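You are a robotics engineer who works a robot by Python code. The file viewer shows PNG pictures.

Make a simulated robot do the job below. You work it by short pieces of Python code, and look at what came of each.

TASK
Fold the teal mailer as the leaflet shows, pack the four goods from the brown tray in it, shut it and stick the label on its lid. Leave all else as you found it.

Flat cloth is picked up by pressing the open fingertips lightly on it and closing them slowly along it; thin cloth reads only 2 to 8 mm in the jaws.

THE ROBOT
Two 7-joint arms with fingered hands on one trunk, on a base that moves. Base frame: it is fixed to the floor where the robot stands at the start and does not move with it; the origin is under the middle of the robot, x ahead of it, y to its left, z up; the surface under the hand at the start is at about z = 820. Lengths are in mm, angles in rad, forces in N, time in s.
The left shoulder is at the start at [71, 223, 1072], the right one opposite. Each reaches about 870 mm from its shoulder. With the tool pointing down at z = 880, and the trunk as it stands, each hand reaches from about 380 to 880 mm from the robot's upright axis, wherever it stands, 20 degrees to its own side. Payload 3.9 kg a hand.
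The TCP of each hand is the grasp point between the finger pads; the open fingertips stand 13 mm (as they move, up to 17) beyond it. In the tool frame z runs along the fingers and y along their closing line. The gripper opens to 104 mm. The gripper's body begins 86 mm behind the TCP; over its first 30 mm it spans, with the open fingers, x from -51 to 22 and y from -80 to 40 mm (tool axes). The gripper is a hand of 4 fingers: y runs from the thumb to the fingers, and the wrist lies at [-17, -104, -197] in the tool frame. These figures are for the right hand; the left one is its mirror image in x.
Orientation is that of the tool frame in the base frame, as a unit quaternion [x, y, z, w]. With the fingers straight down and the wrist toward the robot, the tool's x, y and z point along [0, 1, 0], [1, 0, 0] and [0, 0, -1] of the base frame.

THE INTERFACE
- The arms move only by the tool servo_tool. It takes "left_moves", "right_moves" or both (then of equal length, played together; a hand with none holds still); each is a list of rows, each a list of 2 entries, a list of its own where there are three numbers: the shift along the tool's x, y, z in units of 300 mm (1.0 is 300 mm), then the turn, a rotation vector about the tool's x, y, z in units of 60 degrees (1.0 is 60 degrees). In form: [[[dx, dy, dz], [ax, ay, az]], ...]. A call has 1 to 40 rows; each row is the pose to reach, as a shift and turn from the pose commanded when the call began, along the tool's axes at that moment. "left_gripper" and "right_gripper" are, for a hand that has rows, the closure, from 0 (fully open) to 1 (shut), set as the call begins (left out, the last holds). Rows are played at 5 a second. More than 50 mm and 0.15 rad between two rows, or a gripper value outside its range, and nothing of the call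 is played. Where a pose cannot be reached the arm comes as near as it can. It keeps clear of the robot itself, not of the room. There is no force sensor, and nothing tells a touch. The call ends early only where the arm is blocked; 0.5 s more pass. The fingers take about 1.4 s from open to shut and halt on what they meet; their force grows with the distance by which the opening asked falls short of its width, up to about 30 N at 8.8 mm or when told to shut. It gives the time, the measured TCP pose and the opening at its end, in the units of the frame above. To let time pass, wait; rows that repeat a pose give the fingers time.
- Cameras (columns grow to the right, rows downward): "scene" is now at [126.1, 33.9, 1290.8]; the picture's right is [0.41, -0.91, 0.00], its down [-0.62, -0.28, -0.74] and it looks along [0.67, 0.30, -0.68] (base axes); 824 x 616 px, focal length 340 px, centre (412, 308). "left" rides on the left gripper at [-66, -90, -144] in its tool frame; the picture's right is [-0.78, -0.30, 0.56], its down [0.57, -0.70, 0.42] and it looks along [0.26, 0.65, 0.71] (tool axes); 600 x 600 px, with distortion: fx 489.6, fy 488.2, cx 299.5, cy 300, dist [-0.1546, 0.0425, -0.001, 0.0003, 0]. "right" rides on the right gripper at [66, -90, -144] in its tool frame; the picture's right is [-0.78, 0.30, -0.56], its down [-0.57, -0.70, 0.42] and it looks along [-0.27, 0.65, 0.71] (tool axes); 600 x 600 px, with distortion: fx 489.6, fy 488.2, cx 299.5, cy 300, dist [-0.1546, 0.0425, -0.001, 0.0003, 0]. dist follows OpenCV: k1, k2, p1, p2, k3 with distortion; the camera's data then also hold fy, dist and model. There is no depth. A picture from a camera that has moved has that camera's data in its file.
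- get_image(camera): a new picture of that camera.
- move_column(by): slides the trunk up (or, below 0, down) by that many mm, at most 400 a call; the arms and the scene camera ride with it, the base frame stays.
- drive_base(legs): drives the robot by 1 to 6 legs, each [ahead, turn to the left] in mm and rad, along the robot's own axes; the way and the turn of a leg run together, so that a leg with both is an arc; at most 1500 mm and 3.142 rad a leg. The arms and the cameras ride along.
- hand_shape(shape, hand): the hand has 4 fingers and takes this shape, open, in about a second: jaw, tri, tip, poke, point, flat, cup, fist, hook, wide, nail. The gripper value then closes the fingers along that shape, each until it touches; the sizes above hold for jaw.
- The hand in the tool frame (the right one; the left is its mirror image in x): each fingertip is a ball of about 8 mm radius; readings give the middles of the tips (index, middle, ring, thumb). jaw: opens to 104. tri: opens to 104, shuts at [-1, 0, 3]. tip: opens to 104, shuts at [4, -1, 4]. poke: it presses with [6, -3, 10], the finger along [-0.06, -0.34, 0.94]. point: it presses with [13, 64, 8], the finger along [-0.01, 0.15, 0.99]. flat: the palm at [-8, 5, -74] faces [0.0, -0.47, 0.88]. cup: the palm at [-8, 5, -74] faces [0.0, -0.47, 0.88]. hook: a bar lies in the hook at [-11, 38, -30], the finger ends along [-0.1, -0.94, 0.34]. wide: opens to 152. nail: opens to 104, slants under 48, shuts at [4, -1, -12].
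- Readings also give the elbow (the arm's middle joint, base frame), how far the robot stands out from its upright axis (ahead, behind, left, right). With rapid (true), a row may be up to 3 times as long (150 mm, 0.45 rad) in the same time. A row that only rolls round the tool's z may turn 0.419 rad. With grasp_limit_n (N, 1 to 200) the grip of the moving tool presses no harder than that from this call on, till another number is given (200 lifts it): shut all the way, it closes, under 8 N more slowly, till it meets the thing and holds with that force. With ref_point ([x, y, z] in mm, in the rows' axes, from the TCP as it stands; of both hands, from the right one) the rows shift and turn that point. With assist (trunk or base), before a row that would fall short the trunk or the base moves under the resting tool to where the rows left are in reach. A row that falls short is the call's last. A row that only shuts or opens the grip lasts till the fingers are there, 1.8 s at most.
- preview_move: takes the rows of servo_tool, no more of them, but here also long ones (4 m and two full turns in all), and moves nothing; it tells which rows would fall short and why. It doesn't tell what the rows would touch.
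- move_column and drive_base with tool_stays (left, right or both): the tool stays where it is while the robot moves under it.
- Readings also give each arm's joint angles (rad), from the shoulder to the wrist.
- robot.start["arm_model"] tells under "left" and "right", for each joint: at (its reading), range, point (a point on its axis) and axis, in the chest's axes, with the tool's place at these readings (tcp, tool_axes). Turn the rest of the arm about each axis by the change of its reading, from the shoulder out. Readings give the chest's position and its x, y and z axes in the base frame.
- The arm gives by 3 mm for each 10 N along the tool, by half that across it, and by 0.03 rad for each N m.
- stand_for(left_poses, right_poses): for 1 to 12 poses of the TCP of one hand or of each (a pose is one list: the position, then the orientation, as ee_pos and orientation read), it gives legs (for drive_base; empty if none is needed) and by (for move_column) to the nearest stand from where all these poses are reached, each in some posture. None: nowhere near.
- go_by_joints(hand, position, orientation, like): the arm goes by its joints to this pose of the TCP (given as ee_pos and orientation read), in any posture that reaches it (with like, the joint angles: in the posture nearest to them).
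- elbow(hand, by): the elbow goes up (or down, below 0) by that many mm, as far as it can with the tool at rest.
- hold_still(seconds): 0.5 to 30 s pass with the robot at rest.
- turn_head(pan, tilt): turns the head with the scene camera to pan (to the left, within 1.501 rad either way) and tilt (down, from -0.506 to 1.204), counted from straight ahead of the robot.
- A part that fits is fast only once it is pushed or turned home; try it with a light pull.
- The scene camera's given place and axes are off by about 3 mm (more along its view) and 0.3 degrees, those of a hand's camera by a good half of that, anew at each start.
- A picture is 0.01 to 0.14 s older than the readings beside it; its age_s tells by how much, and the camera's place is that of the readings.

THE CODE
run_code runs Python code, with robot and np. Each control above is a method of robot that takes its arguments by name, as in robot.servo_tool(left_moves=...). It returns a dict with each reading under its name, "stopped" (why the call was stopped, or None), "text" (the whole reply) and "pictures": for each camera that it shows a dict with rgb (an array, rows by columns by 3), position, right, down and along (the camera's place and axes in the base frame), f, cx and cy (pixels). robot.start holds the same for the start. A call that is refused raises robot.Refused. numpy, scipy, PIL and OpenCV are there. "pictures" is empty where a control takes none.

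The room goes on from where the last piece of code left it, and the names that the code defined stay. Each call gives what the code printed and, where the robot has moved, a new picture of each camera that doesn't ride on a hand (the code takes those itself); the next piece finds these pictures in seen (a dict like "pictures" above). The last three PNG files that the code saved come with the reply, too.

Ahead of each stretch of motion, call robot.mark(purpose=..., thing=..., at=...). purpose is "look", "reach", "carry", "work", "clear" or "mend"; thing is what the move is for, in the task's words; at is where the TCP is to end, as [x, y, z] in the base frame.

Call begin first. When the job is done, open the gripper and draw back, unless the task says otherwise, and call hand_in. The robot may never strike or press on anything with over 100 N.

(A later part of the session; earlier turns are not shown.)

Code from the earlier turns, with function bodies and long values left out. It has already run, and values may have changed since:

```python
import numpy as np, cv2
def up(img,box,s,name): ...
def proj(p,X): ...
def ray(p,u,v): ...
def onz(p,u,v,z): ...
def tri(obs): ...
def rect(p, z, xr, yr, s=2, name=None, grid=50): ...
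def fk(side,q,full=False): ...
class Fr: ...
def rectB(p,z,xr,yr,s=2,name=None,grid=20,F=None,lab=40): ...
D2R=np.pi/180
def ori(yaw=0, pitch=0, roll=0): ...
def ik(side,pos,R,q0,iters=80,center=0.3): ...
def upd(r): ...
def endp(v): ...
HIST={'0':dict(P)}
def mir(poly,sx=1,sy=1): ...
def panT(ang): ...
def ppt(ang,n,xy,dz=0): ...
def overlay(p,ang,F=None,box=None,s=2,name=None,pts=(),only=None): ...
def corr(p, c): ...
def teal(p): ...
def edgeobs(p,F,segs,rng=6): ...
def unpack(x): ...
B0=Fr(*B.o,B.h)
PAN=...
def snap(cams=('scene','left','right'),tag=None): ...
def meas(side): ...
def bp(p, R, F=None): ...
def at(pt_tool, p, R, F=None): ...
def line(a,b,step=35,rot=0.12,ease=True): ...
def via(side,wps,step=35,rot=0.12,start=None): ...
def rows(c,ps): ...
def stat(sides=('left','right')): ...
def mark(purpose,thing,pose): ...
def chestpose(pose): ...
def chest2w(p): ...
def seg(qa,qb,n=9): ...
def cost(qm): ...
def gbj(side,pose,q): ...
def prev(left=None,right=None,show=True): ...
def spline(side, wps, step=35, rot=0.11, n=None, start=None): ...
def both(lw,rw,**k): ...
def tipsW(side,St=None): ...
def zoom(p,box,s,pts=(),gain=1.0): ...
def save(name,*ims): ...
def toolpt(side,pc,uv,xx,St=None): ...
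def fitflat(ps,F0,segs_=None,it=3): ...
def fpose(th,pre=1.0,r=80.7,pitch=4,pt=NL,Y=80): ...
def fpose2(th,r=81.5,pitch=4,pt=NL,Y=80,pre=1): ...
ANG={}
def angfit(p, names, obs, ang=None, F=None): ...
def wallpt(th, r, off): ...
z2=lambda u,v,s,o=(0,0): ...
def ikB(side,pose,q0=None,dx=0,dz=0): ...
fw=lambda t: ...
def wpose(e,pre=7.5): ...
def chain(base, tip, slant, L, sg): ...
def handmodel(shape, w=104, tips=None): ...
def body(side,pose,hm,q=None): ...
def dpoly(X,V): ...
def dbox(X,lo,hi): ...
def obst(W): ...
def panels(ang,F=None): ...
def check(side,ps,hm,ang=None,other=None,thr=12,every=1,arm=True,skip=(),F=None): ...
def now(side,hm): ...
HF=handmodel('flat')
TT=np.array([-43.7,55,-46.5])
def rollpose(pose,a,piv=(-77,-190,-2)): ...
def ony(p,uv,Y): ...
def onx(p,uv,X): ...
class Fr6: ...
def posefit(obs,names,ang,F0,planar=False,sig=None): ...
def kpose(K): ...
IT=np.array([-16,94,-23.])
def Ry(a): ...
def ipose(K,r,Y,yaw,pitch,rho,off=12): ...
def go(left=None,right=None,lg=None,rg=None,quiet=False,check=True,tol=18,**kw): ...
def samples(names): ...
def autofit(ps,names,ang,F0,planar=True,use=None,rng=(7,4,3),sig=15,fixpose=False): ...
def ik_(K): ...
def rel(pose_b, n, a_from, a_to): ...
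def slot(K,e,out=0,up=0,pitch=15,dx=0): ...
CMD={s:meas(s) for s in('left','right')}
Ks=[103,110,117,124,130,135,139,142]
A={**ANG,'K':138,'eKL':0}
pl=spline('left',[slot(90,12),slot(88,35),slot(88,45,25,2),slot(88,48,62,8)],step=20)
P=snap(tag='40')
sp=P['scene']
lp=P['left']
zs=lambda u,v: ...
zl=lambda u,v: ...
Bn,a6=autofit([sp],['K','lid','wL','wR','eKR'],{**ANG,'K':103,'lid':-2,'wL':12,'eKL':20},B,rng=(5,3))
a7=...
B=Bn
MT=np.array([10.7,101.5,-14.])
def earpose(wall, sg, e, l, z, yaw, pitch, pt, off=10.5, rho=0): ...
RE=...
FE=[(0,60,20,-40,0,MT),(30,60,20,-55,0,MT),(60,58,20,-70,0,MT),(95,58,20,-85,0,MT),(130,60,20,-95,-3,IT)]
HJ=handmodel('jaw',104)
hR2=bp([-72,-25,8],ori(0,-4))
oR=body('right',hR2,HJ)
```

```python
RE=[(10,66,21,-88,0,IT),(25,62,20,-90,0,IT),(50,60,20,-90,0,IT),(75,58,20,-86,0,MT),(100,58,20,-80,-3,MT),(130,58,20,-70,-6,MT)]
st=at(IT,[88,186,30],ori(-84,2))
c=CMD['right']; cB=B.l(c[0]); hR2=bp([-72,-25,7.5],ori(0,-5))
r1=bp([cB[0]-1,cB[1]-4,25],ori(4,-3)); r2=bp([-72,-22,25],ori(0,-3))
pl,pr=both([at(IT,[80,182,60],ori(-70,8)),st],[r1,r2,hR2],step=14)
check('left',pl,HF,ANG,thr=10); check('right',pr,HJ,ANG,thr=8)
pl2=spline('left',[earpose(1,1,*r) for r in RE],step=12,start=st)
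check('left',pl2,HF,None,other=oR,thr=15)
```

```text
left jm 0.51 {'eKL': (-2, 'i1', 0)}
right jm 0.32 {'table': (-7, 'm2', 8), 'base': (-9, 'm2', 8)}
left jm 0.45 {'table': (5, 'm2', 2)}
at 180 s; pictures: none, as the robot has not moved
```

```python
mark('reach','left rear ear of the teal mailer',st)
go(pl,pr)
P=snap(('scene',))
Bn,a6=autofit([P['scene']],['K','lid','wL','wR','eKR'],ANG,B,rng=(7,4,3)); B=Bn
pl2=spline('left',[earpose(1,1,*r) for r in RE],step=12)
mark('work','left rear ear of the teal mailer',pl2[-1])
go(pl2)
P=snap(tag='41')
A={**ANG,'K':93,'eKL':130}
i1=overlay(P['scene'],A,B,(200,230,500,440),2.4); i2=overlay(P['left'],A,B,(100,0,600,400),1.3)
save('a.png',i1,i2)
```

```text
l tcp [ 94.5 279.    3.5] err [ 0.3 -1.3 -0.3] rot [-0.1 -0.  -0.3] w 0.0 q [ 0.56  0.81 -0.3   1.19  1.56 -1.5  -1.39]
   tips [[-16.9, 96.1, -23.5], [11.5, 100.1, -13.3], [38.5, 97.4, -23.4], [-41.8, 56.1, -46.9]] 
   inB [[87.1, 182.7, 30.4], [115.8, 181.1, 20.4], [142.3, 186.8, 30.4], [58.3, 220.8, 52.4]]
r tcp [-71.1 -22.2  15.7] err [0.9 2.8 8.2] rot [-0.2 -2.   0.1] w 100.3 q [ 0.58  0.48 -1.28  2.07  0.09 -1.65  1.48]
   tips [[12.0, 58.7, 3.1], [-11.7, 59.2, 3.3], [-34.7, 60.7, 0.4], [0.3, -60.2, 1.2]] 
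   inB [[-12.7, -10.1, 9.5], [-12.1, -33.8, 9.3], [-10.4, -56.7, 12.2], [-131.3, -22.0, 17.6]]
pose [-3.6 -0.1  1.5] {'K': (96.0, 0), 'lid': (0.8, 0), 'wL': (19.3, 14), 'wR': (-6.7, 20), 'eKR': (2.2, 17)} n [197] med 0.21
l tcp [-18.6 181.9  17.6] err [0.7 1.4 0.9] rot [-0.4 -0.1  0.1] w 0.0 q [ 0.08  0.94 -0.29  2.08  1.25 -1.27 -0.61]
   tips [[-16.9, 96.1, -23.5], [11.2, 107.8, -23.2], [39.0, 96.3, -23.2], [-41.8, 56.1, -46.9]] 
   inB [[-0.8, 84.1, 31.6], [29.6, 82.9, 30.1], [51.8, 103.2, 31.2], [-37.0, 110.8, 58.8]]
at 186 s; pictures: scene, a.png
```

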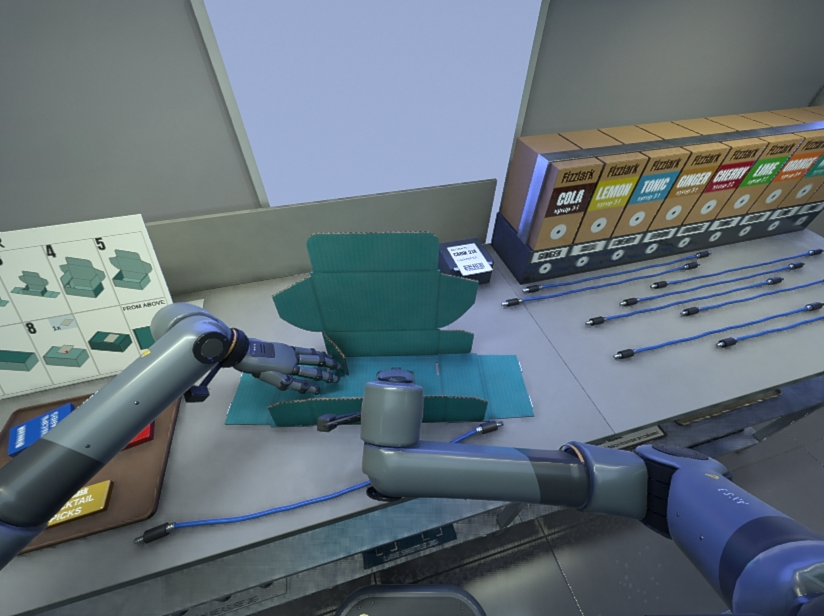

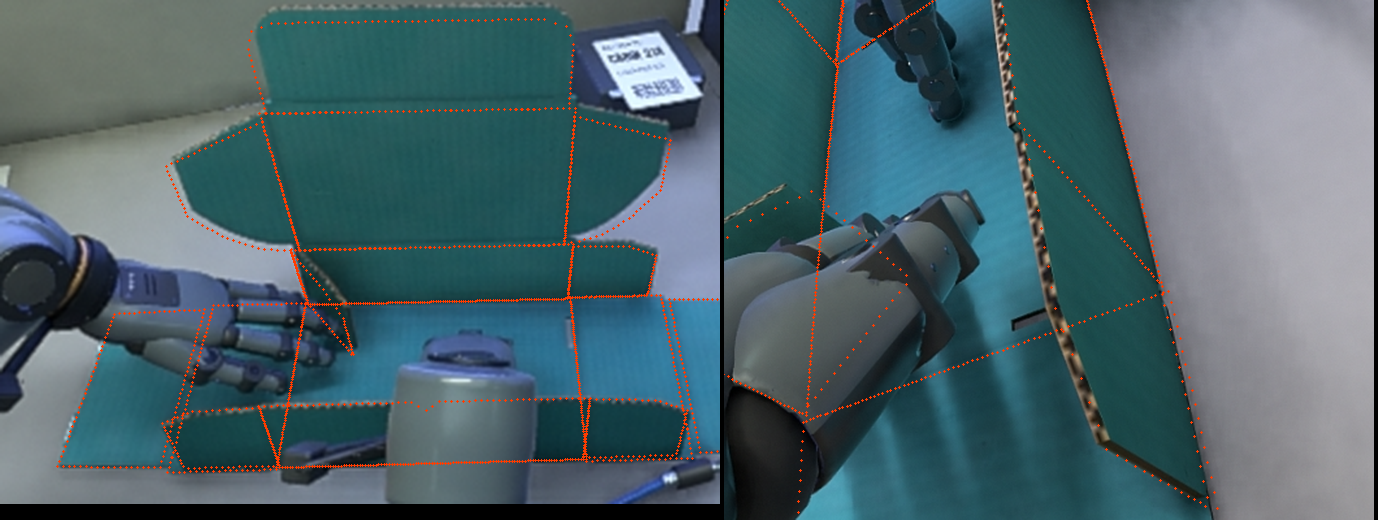

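```python
MT=np.array([11,104,-18.])
FE=[(0,60,24,-55,0,MT),(30,60,24,-60,0,MT),(60,58,24,-70,0,MT),(95,58,24,-82,0,MT),(128,60,24,-88,-3,IT)]
w=[at(MT,[15,150,32],ori(-72,-3)),at(MT,[-15,215,34],ori(-66,0)),at(MT,[-80,222,32],ori(-58,0)),at(MT,[-102,192,27],ori(-55,0))]
pl=spline('left',w,step=28)
pl2=spline('left',[earpose(-1,1,*r) for r in FE],step=14,start=w[-1])
A={**ANG,'K':92,'eKL':95}
check('left',pl[2:],HF,A,other=oR,thr=10); check('left',pl2,HF,A,other=oR,thr=10,skip=('eFL',))
mark('work','left front ear of the teal mailer',pl2[-1])
go(pl+pl2)
P=snap(tag='42')
A={**ANG,'K':92,'eKL':110,'F':92,'eFL':128}
i1=overlay(P['scene'],A,B,(200,280,500,440),2.4); i2=overlay(P['left'],A,B,(100,0,600,400),1.3)
save('a.png',i1,i2)
```

```text
left jm 0.11 {'eFL': (9, 't2', 0)}
left jm 0.1 {'table': (9, 'm2', 14), 'base': (6, 'm2', 14), 'eKL': (-11, 'm0', 14)}
l tcp [-12.1 185.1   6.3] err [-1.5  1.   0.3] rot [0.  0.1 0.1] w 95.9 q [ 0.18  0.94 -0.32  1.93  1.44 -1.36 -0.99]
   tips [[-16.2, 95.7, -23.6], [11.3, 104.9, -19.9], [38.9, 96.9, -23.6], [-41.8, 56.1, -46.9]] 
   inB [[-24.7, 87.8, 24.8], [3.1, 79.8, 20.6], [30.4, 88.6, 24.7], [-51.7, 125.1, 50.2]]
at 191 s; pictures: scene, a.png
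```

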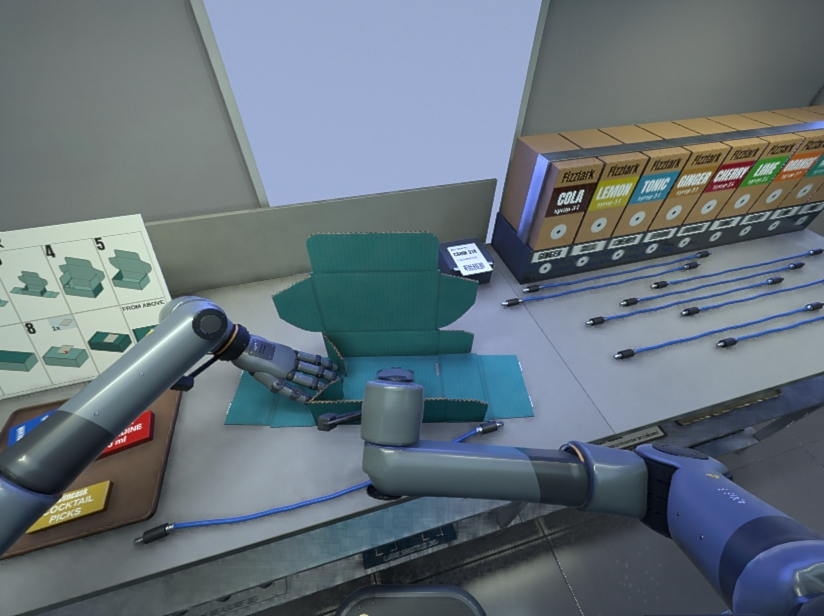

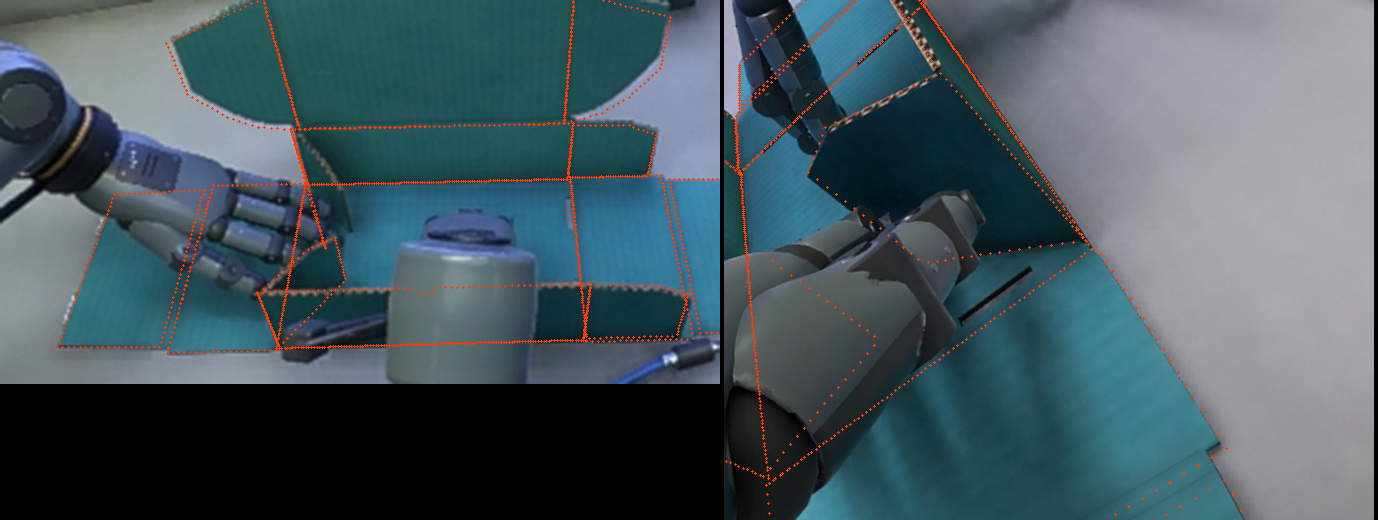

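```python
hL=at(MT,[0,142,-1],ori(-88,3))
pl=spline('left',[at(MT,[0,125,24],ori(-88,0)),at(MT,[0,143,16],ori(-88,2)),hL],step=9)
check('left',pl,HF,None,thr=10)
mark('work','left side panel of the teal mailer',hL)
go(pl)
P=snap(tag='43')
Bn,a6=autofit([P['scene']],['K','lid','wL','wR','eKR'],{**ANG,'K':92},B,rng=(7,4,3)); B=Bn
A={**a6,'eKL':92,'F':92,'eFL':90}
save('a.png',overlay(P['scene'],A,B,(220,300,420,440),3.6),overlay(P['left'],A,B,(100,0,600,400),1.3))
```

```text
left jm 0.6 {'table': (-11, 'm2', 9)}
l tcp [-15.7 247.6 -21.5] err [-1.1  3.2  2.9] rot [-0.6 -0.2 -0. ] w 95.9 q [ 0.1   0.94 -0.2   1.74  1.61 -1.37 -1.28]
   tips [[-17.1, 95.8, -25.1], [11.3, 107.8, -22.1], [38.9, 96.9, -23.6], [-41.8, 56.1, -46.9]] 
   inB [[-29.7, 153.1, 9.4], [-0.9, 141.9, 7.3], [26.3, 153.8, 8.2], [-55.9, 193.2, 28.6]]
pose [ 0.3 -2.3 -0.1] {'K': (88.3, 2), 'lid': (1.1, 0), 'wL': (17.2, 33), 'wR': (-8.0, 20), 'eKR': (3.0, 18)} n [229] med 0.15
at 194 s; pictures: scene, a.png
```

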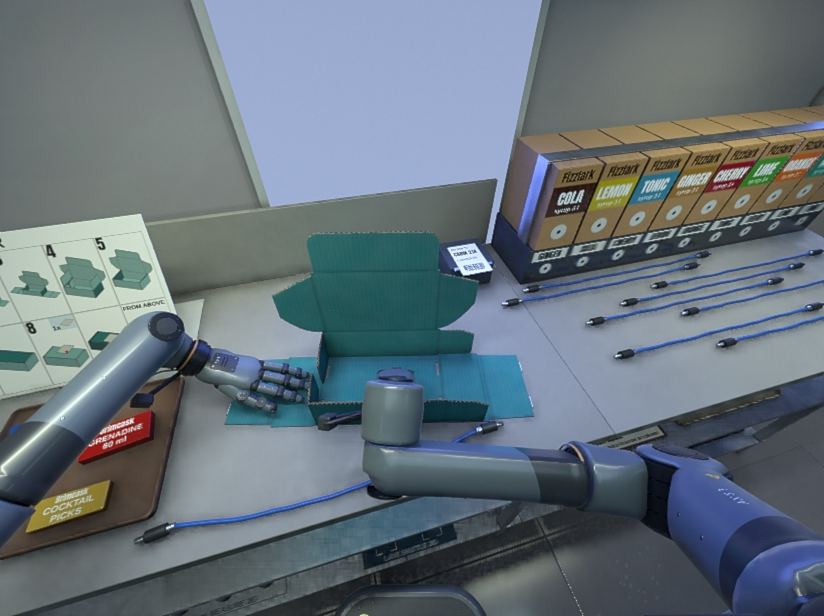

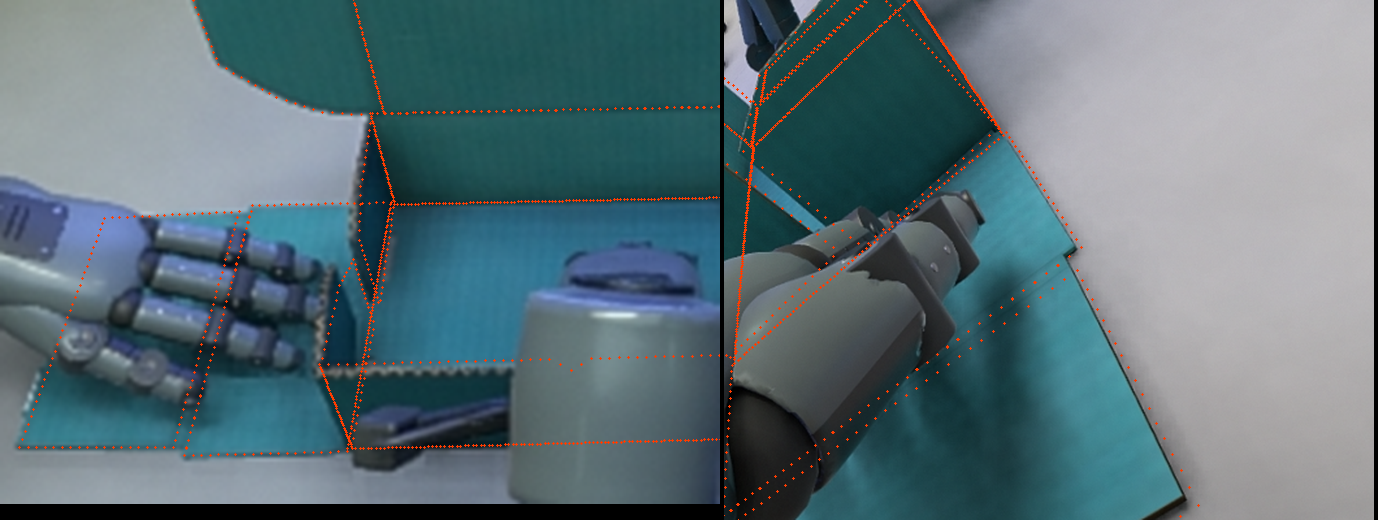

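```python
ANG.update(K=89,lid=0,wL=16,wR=0,F=91,eKL=88,eFL=78,eKR=0,eFR=0)
JI=np.array([12,58.7,3.1]); JM=np.array([-11,60,4.]); JR=np.array([-34.7,60.5,0.4])
FE=[(0,60,50,85,10,JR),(30,60,50,87,10,JR),(60,60,50,90,10,JR),(88,60,50,90,10,JR),(112,42,50,92,10,JI),(138,52,50,98,10,JI)]
RE=[(0,58,50,90,16,JI),(30,60,50,90,15,JI),(60,62,50,88,13,JI),(88,60,50,85,10,JM),(112,58,50,75,10,JM),(136,58,50,62,10,JM)]
oL=now('left',HF)
for w,L,nm in[(-1,FE,'eFR'),(1,RE,'eKR')]:
    for e,l,z,yw,pt,tp in L:
        print(nm,e,end=' '); check('right',[earpose(w,-1,e,l,z,yw,pt,tp)],HJ,{**ANG,'eFR':88,nm:e},other=oL,thr=9)
```

```text
eFR 0 right jm 0.2 {'eFR': (0, 'r1', 0)}
eFR 30 right jm 0.32 {'eFR': (1, 'r2', 0)}
eFR 60 right jm 0.42 {'eFR': (1, 'r2', 0)}
eFR 88 right jm 0.44 {'eFR': (1, 'r2', 0)}
eFR 112 right jm 0.57 {'eFR': (-2, 'i2', 0)}
eFR 138 right jm 0.64 {'eFR': (-2, 'i2', 0)}
eKR 0 right jm 0.58 {'eKR': (-3, 'i1', 0)}
eKR 30 right jm 0.56 {'eKR': (-1, 'i2', 0)}
eKR 60 right jm 0.57 {'eKR': (-1, 'i2', 0)}
eKR 88 right jm 0.59 {'eFR': (-2, 'i2', 0), 'eKR': (0, 'm2', 0)}
eKR 112 right jm 0.43 {'eFR': (2, 'i1', 0), 'eKR': (-2, 'r2', 0)}
eKR 136 right jm 0.33 {'eKR': (-6, 'r2', 0)}
at 194 s; pictures: none, as the robot has not moved
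```

```python
FE[-1]=(136,52,50,98,10,JI); RE[-1]=(129,58,50,65,10,JM)
w=[bp([-72,-25,45],ori(0,-2)),bp([-75,-45,105],ori(10,0)),bp([-95,-150,110],ori(50,5)),at(JR,[-103,-180,75],ori(82,10)),at(JR,[-98,-179,52],ori(85,10))]
pl=spline('right',w,step=32)
pl2=spline('right',[earpose(-1,-1,*r) for r in FE],step=14,start=w[-1])
check('right',pl,HJ,ANG,other=oL,thr=12); check('right',pl2,HJ,ANG,other=oL,thr=10,skip=('eFR',)); prev(None,pl+pl2); print(len(pl),len(pl2))
```

```text
right jm -70.26 {'eFR': (11, 'r1', 16)}
right jm 0.2 {'F': (9, 'i2', 7)}
right hand would fall short: row 12, 13 (row 12: the arm would meet the robot's body; short by 4.0 mm and 0.017 rad; another posture of the arm reaches the last pose; with assist the robot looks for a place from which the rows are in reach)
17 13
at 194 s; pictures: scene
```

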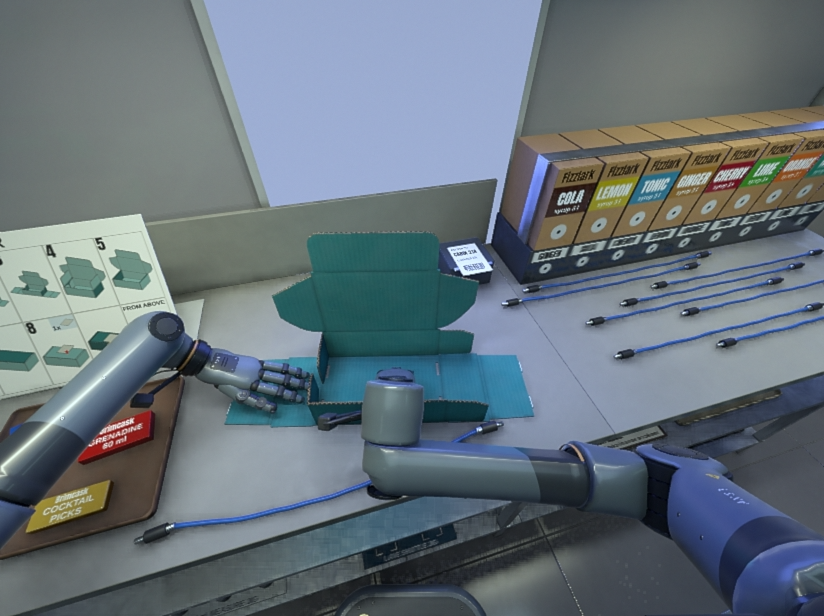

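```python
w=[bp([-72,-25,45],ori(0,-2)),bp([-62,-30,102],ori(12,-2)),bp([-35,-100,108],ori(58,0)),bp([-70,-205,100],ori(88,5)),at(JR,[-102,-180,85],ori(90,10)),at(JR,[-98,-179,52],ori(88,10))]
FE[0]=(0,60,50,88,10,JR)
pl=spline('right',w,step=32)
pl2=spline('right',[earpose(-1,-1,*r) for r in FE],step=14,start=w[-1])
check('right',pl,HJ,ANG,other=oL,thr=12); ok=prev(None,pl+pl2); print(len(pl),len(pl2))
```

```text
right jm 0.15 {'eFR': (10, 'r1', 19)}
every row is in reach
20 13
at 194 s; pictures: scene
```

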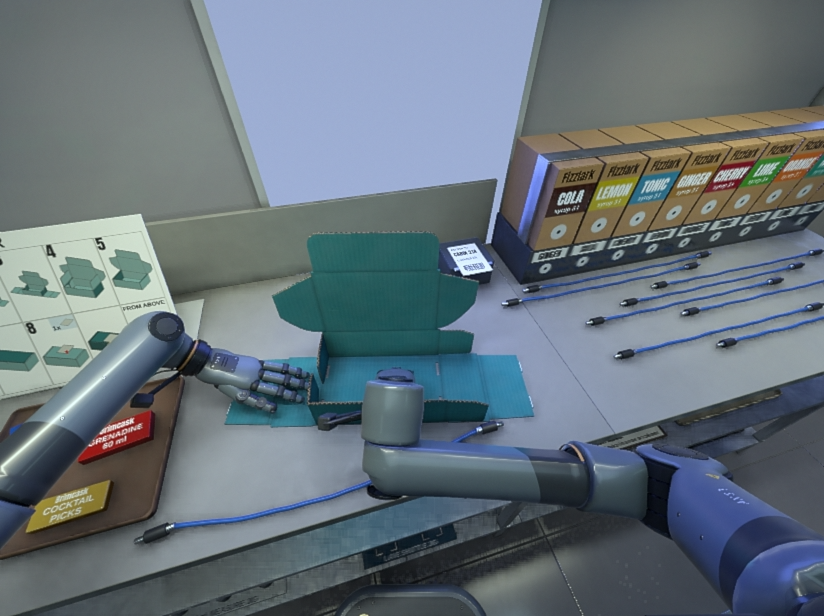

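```python
c=CMD['left']; hl=line(c,(c[0]+[0,0,-5],c[1]),step=1.5)
mark('work','right front ear of the teal mailer',pl2[-1])
go(hl,pl+pl2)
P=snap(tag='44')
Bn,a6=autofit([P['scene']],['K'],ANG,B,rng=(12,6,3))
A={**ANG,'eFR':138}
save('a.png',overlay(P['scene'],A,Bn,(220,280,560,460),2.3),overlay(P['right'],A,Bn,None,1))
```

```text
l tcp [-14.  247.7 -21.2] err [1.3 1.  8.2] rot [-3.  -0.8  0.5] w 0.1 q [ 0.09  0.92 -0.18  1.72  1.64 -1.37 -1.31]
   tips [[-17.1, 95.8, -25.1], [11.2, 102.8, -17.1], [39.1, 95.9, -23.3], [-41.8, 56.1, -46.9]] 
   inB [[-27.3, 154.4, 13.6], [1.5, 147.9, 6.7], [28.9, 156.7, 12.5], [-54.0, 195.0, 30.8]]
r tcp [ -13.4 -145.4   42.7] err [-0.1 -2.2 -0.2] rot [0.  0.1 0. ] w 103.0 q [ 0.65  0.99 -0.81  1.88  1.83 -1.09 -1.04]
   tips [[12.2, 55.5, 4.7], [-10.5, 62.3, 2.7], [-34.7, 60.7, 0.4], [0.3, -60.2, 1.2]] 
   inB [[-33.2, -92.1, 47.8], [-11.6, -82.7, 50.9], [12.6, -81.3, 52.8], [-5.5, -203.9, 31.0]]
pose [33.7 27.9  9.9] {'K': (89.3, 0)} n [144] med 0.16
at 201 s; pictures: scene, a.png
```

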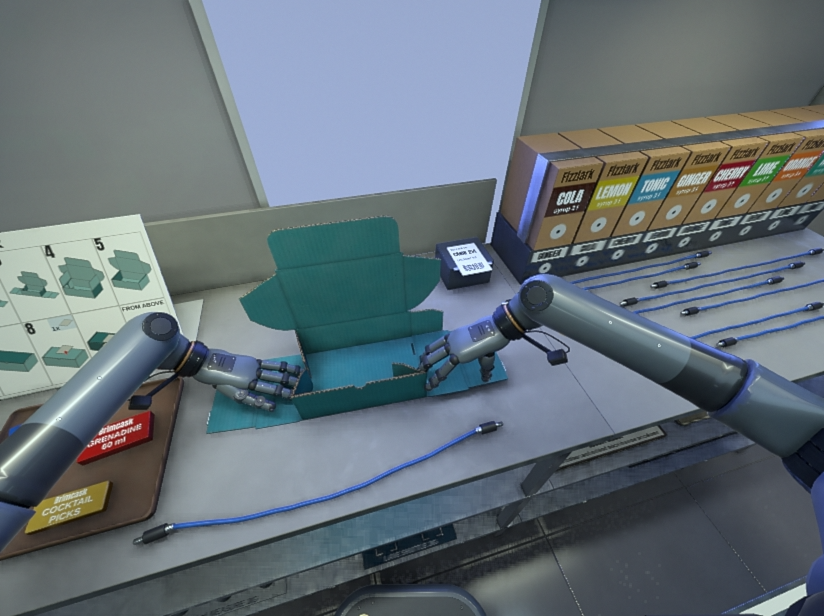

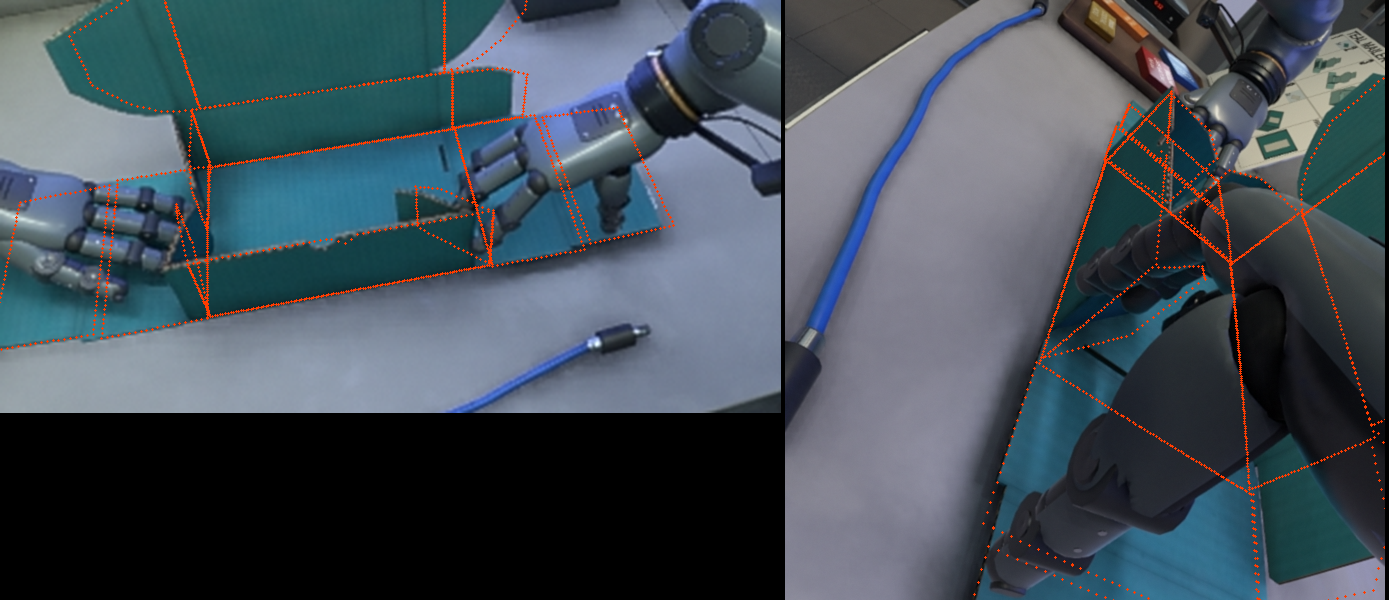

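```python
import inspect
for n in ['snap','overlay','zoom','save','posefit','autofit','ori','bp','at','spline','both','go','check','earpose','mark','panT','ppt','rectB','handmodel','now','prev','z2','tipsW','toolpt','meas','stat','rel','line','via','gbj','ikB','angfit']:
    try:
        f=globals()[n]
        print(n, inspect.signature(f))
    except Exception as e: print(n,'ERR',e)
print(ANG)
print(PAN)
print(B.__dict__, Bn.__dict__)
pics=snap(['scene','left','right'],'n1')
```

```text
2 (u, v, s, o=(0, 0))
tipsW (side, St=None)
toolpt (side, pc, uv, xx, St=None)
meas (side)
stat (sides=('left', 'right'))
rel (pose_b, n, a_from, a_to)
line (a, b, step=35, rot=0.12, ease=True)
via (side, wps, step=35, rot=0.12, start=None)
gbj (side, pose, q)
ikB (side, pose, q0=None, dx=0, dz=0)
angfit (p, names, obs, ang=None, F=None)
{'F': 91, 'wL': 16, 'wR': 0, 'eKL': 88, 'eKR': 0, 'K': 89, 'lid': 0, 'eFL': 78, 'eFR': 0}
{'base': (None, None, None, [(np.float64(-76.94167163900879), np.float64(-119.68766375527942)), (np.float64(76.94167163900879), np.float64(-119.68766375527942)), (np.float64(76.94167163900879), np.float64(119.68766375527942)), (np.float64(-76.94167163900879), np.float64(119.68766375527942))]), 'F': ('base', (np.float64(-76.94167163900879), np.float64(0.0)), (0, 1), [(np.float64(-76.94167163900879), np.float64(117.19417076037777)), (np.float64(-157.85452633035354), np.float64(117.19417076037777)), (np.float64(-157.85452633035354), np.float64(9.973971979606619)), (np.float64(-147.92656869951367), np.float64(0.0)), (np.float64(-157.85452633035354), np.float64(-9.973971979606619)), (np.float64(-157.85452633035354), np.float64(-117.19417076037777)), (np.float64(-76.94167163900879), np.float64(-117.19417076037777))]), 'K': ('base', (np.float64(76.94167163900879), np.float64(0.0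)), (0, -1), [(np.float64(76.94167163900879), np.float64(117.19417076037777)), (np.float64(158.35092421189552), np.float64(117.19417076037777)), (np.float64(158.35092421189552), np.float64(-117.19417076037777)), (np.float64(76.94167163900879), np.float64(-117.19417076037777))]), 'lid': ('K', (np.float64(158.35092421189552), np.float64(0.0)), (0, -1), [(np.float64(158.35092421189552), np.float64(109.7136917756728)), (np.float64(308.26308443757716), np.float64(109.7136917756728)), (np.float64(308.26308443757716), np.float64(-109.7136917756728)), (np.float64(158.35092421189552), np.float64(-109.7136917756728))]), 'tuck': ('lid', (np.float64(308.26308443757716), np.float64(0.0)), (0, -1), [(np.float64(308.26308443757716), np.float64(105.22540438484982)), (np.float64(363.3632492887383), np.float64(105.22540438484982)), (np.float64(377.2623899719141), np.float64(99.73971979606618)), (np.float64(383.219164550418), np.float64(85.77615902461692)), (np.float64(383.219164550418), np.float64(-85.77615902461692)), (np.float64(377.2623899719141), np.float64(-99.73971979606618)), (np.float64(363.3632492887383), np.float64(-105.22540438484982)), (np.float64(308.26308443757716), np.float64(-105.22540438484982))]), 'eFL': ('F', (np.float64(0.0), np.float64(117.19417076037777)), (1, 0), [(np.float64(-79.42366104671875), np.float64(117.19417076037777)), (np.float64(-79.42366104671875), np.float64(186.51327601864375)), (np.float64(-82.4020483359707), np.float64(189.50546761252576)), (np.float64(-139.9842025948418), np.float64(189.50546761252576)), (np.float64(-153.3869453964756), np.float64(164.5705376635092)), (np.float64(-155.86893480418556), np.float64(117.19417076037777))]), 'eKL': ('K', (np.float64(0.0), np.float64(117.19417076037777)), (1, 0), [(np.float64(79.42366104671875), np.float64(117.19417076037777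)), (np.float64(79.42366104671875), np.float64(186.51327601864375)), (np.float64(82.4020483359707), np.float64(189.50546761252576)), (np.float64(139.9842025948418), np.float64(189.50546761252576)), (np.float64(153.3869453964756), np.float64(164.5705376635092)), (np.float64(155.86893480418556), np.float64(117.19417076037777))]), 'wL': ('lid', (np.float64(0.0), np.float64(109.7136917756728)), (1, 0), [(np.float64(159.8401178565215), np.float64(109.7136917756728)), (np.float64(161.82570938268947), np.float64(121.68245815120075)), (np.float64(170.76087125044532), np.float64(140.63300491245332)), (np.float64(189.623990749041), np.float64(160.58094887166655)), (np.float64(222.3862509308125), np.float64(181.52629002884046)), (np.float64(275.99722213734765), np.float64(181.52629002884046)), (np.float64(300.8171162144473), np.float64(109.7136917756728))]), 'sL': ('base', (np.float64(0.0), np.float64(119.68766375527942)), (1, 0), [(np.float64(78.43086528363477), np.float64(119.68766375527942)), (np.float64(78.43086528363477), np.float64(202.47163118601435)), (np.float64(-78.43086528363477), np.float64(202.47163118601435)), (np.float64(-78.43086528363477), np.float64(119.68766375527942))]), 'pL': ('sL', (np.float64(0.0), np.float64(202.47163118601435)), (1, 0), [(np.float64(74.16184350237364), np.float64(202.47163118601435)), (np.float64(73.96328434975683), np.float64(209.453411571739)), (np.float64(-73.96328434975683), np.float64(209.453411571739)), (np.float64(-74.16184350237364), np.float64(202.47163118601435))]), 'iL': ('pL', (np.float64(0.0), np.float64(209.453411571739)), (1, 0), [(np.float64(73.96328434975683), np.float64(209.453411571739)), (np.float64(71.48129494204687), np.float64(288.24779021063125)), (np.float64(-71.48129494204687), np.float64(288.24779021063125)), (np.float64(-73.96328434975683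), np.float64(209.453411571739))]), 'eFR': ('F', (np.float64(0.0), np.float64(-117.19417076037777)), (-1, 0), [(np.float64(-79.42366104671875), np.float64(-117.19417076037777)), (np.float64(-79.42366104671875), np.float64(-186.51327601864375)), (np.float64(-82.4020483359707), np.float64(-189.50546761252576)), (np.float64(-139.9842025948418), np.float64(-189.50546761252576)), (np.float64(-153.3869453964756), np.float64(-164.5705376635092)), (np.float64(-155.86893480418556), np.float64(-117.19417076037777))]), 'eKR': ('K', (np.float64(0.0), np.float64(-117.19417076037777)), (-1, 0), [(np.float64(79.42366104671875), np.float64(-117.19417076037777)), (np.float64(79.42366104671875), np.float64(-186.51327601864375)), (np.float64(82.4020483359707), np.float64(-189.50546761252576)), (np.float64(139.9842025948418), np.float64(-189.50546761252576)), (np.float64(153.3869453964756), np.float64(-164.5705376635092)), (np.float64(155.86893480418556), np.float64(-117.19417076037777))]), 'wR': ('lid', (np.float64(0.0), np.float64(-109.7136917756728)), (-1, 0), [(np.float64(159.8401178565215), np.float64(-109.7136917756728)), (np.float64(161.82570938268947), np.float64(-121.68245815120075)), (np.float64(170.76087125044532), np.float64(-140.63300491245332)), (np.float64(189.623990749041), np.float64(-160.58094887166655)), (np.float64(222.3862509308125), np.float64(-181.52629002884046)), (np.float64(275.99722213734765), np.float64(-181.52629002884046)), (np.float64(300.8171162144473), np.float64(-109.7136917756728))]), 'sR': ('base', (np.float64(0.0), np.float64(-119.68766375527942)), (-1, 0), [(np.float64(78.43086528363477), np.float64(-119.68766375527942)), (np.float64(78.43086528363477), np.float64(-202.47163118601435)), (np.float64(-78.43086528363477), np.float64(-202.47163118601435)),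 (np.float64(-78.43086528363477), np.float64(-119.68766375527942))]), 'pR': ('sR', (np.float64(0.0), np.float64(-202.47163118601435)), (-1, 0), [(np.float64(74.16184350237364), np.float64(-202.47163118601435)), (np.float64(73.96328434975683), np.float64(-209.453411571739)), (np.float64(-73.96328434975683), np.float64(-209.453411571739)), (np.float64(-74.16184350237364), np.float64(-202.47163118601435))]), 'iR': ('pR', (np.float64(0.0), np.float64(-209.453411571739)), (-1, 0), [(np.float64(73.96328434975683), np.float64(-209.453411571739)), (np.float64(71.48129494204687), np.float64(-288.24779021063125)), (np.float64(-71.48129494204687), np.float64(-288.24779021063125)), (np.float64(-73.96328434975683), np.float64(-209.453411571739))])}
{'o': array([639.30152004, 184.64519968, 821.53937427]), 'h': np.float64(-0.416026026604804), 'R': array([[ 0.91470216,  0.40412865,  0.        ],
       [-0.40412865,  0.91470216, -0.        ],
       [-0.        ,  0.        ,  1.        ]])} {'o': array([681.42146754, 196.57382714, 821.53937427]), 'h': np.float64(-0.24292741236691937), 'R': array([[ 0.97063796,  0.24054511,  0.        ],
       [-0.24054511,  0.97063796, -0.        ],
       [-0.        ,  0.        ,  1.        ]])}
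at 201 s; pictures: none, as the robot has not moved
```

```python
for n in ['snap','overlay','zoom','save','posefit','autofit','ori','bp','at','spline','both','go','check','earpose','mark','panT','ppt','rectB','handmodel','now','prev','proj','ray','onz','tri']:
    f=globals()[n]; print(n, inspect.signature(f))
print(type(pics), list(pics.keys()) if isinstance(pics,dict) else len(pics))
print(IT,MT,TT,JI,JM,JR)
print(CMD)
from PIL import Image
for c in ['scene','left','right']:
    Image.fromarray(HIST['n1'][c]['rgb']).resize((int(HIST['n1'][c]['rgb'].shape[1]*1.6),int(HIST['n1'][c]['rgb'].shape[0]*1.6)),Image.LANCZOS).save(f'/tmp/v_{c}.png')
```

```text
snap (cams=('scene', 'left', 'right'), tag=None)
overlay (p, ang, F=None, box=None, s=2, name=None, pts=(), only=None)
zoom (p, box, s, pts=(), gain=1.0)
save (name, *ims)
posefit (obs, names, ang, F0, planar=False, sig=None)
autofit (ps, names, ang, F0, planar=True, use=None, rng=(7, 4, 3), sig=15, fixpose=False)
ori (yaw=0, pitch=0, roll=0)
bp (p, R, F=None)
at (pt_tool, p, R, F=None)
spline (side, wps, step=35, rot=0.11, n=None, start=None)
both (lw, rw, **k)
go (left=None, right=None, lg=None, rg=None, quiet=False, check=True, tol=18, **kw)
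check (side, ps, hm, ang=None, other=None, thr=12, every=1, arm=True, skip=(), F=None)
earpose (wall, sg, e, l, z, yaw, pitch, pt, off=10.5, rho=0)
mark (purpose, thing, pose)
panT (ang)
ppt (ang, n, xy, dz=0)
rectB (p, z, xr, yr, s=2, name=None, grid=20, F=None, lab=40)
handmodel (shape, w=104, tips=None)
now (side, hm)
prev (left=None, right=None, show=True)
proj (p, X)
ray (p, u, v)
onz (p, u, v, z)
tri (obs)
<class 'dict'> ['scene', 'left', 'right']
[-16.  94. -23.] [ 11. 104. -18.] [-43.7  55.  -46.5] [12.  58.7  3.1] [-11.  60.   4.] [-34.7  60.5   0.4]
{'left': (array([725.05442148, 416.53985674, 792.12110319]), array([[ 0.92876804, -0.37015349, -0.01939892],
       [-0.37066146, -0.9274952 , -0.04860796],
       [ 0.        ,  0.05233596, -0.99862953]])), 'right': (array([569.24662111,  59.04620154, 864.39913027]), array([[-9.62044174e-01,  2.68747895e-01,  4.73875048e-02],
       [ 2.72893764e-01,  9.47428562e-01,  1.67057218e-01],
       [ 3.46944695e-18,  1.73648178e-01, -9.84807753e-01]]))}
at 201 s; pictures: v_scene.png, v_left.png, v_right.png
```

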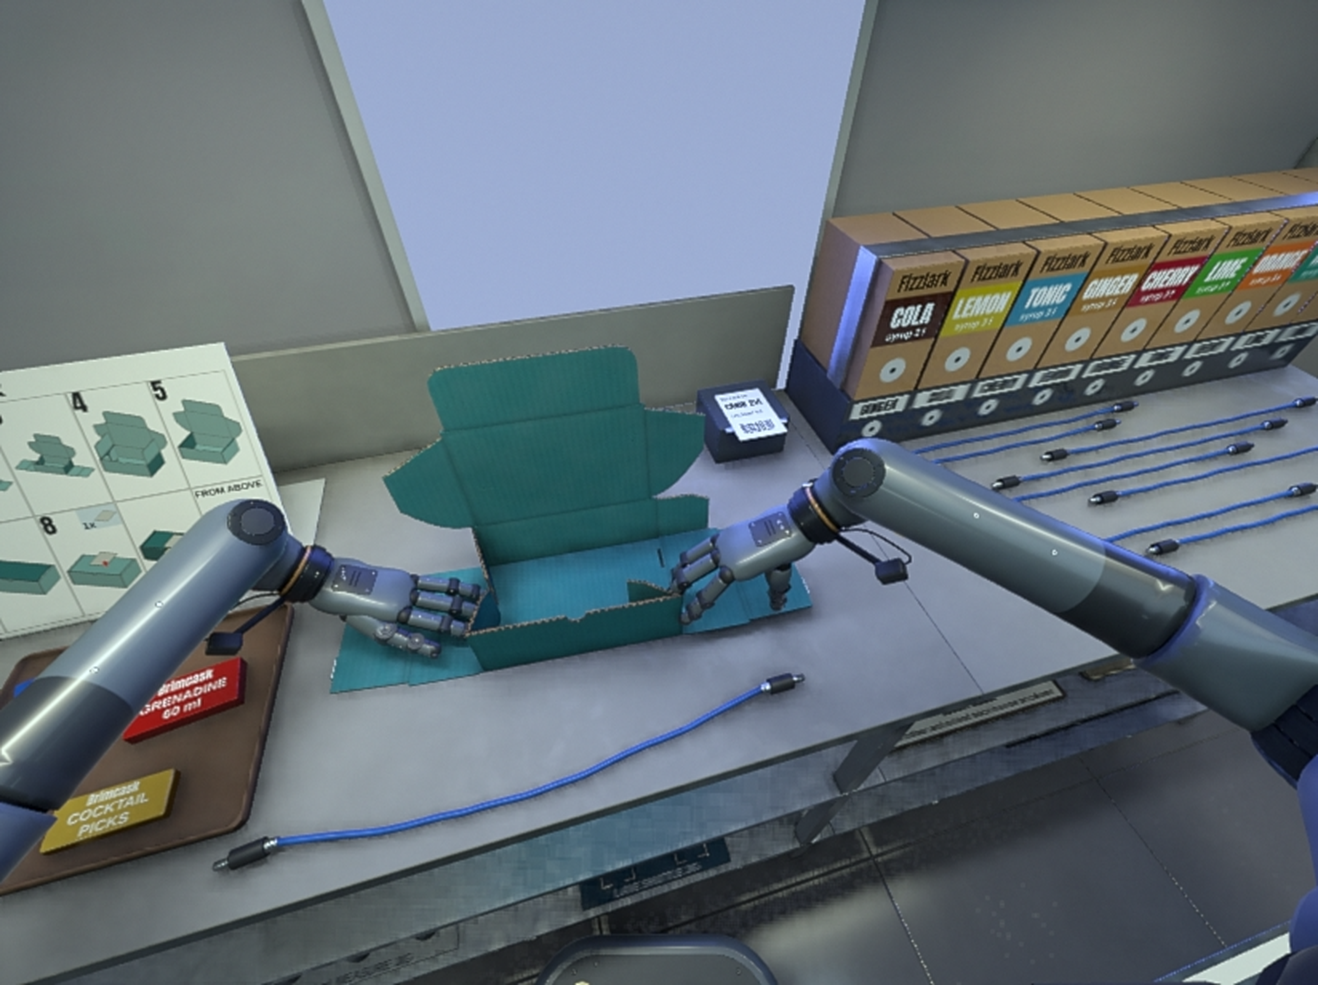

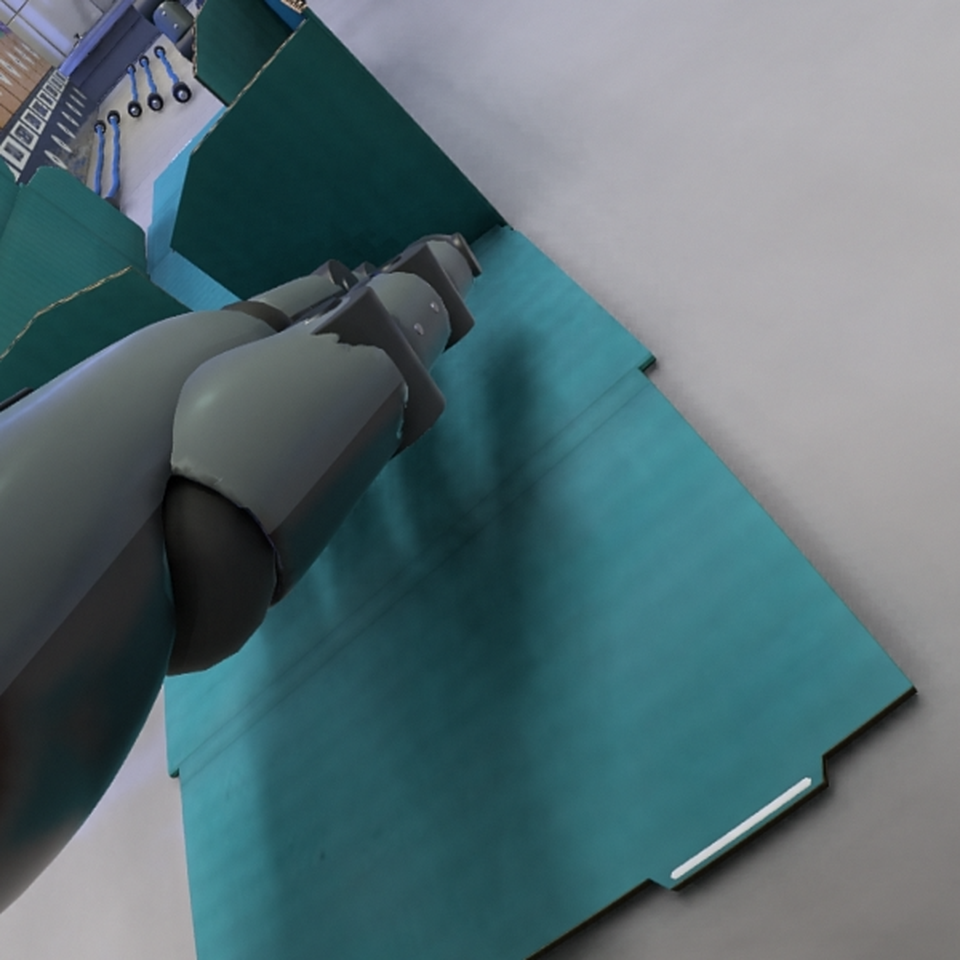

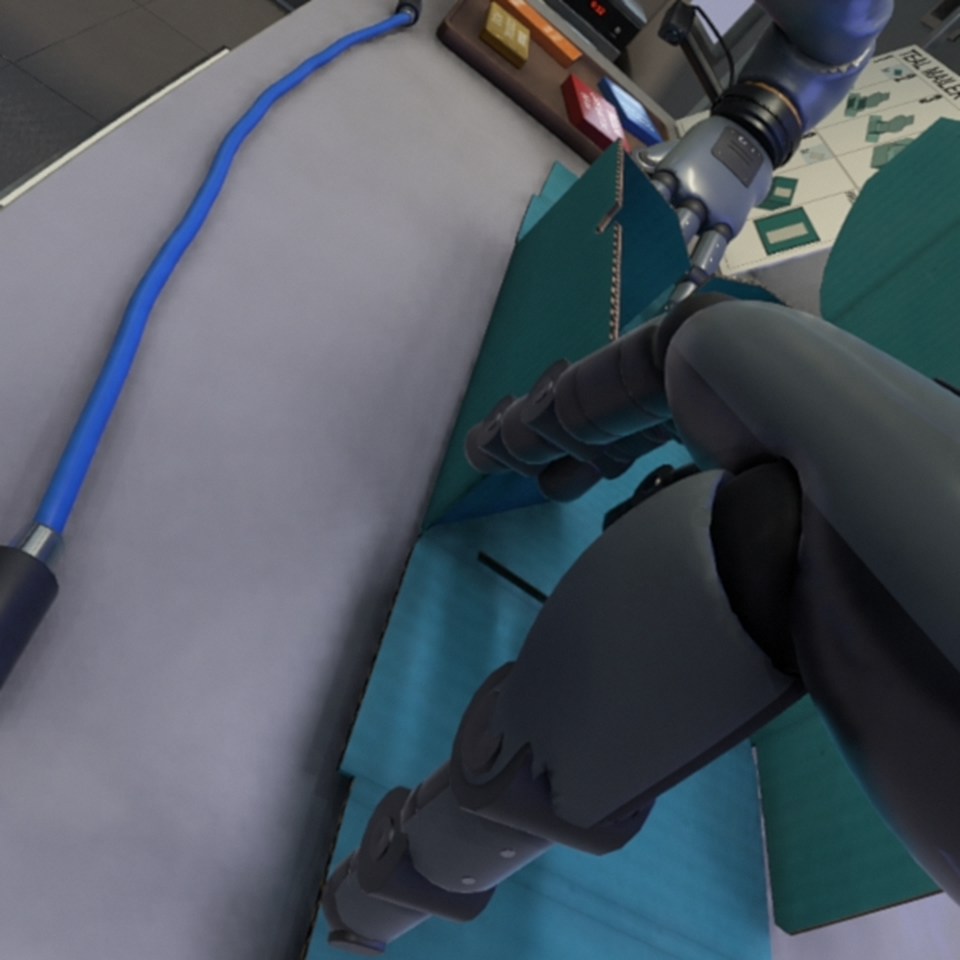

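```python
A=dict(ANG); A['eFR']=130
r=autofit([pics['scene'],pics['left'],pics['right']],['K','F','eFR','eFL','eKL','lid'],A,Bn,planar=True)
print(r)
```

```text
pose [-0.  14.4 -0.3] {'K': (91.7, 14), 'F': (92.2, 106), 'eFR': (141.2, 5), 'eFL': (105.0, 19), 'eKL': (105.8, 12), 'lid': (-3.6, 0)} n [204, 82, 162] med 0.39
(<Fr object at 0x7f204bf38f50>, {'F': 92.2, 'wL': 16.0, 'wR': 0.0, 'eKL': 105.8, 'eKR': 0.0, 'K': 91.7, 'lid': -3.6, 'eFL': 105.0, 'eFR': 141.2})
at 201 s; pictures: none, as the robot has not moved
```

```python
r=autofit([pics['scene'],pics['left'],pics['right']],['K','F','eFR','eFL','eKL'],r[1]|{'lid':0},r[0],planar=True)
Bn,An=r
save('/tmp/a.png',overlay(pics['scene'],An,Bn,box=(180,190,560,460),s=3))
save('/tmp/b.png',overlay(pics['left'],An,Bn,s=1.5),overlay(pics['right'],An,Bn,s=1.5))
print(B0.l(Bn.o),np.degrees(Bn.h-B0.h))
```

```text
pose [-0.   0.8 -0. ] {'K': (90.4, 14), 'F': (92.1, 103), 'eFR': (141.2, 4), 'eFL': (110.0, 23), 'eKL': (106.5, 13)} n [202, 80, 164] med 0.4
[ 20.43816358 -40.6648061    0.        ] -4.164801124718905
at 201 s; pictures: a.png, b.png
```

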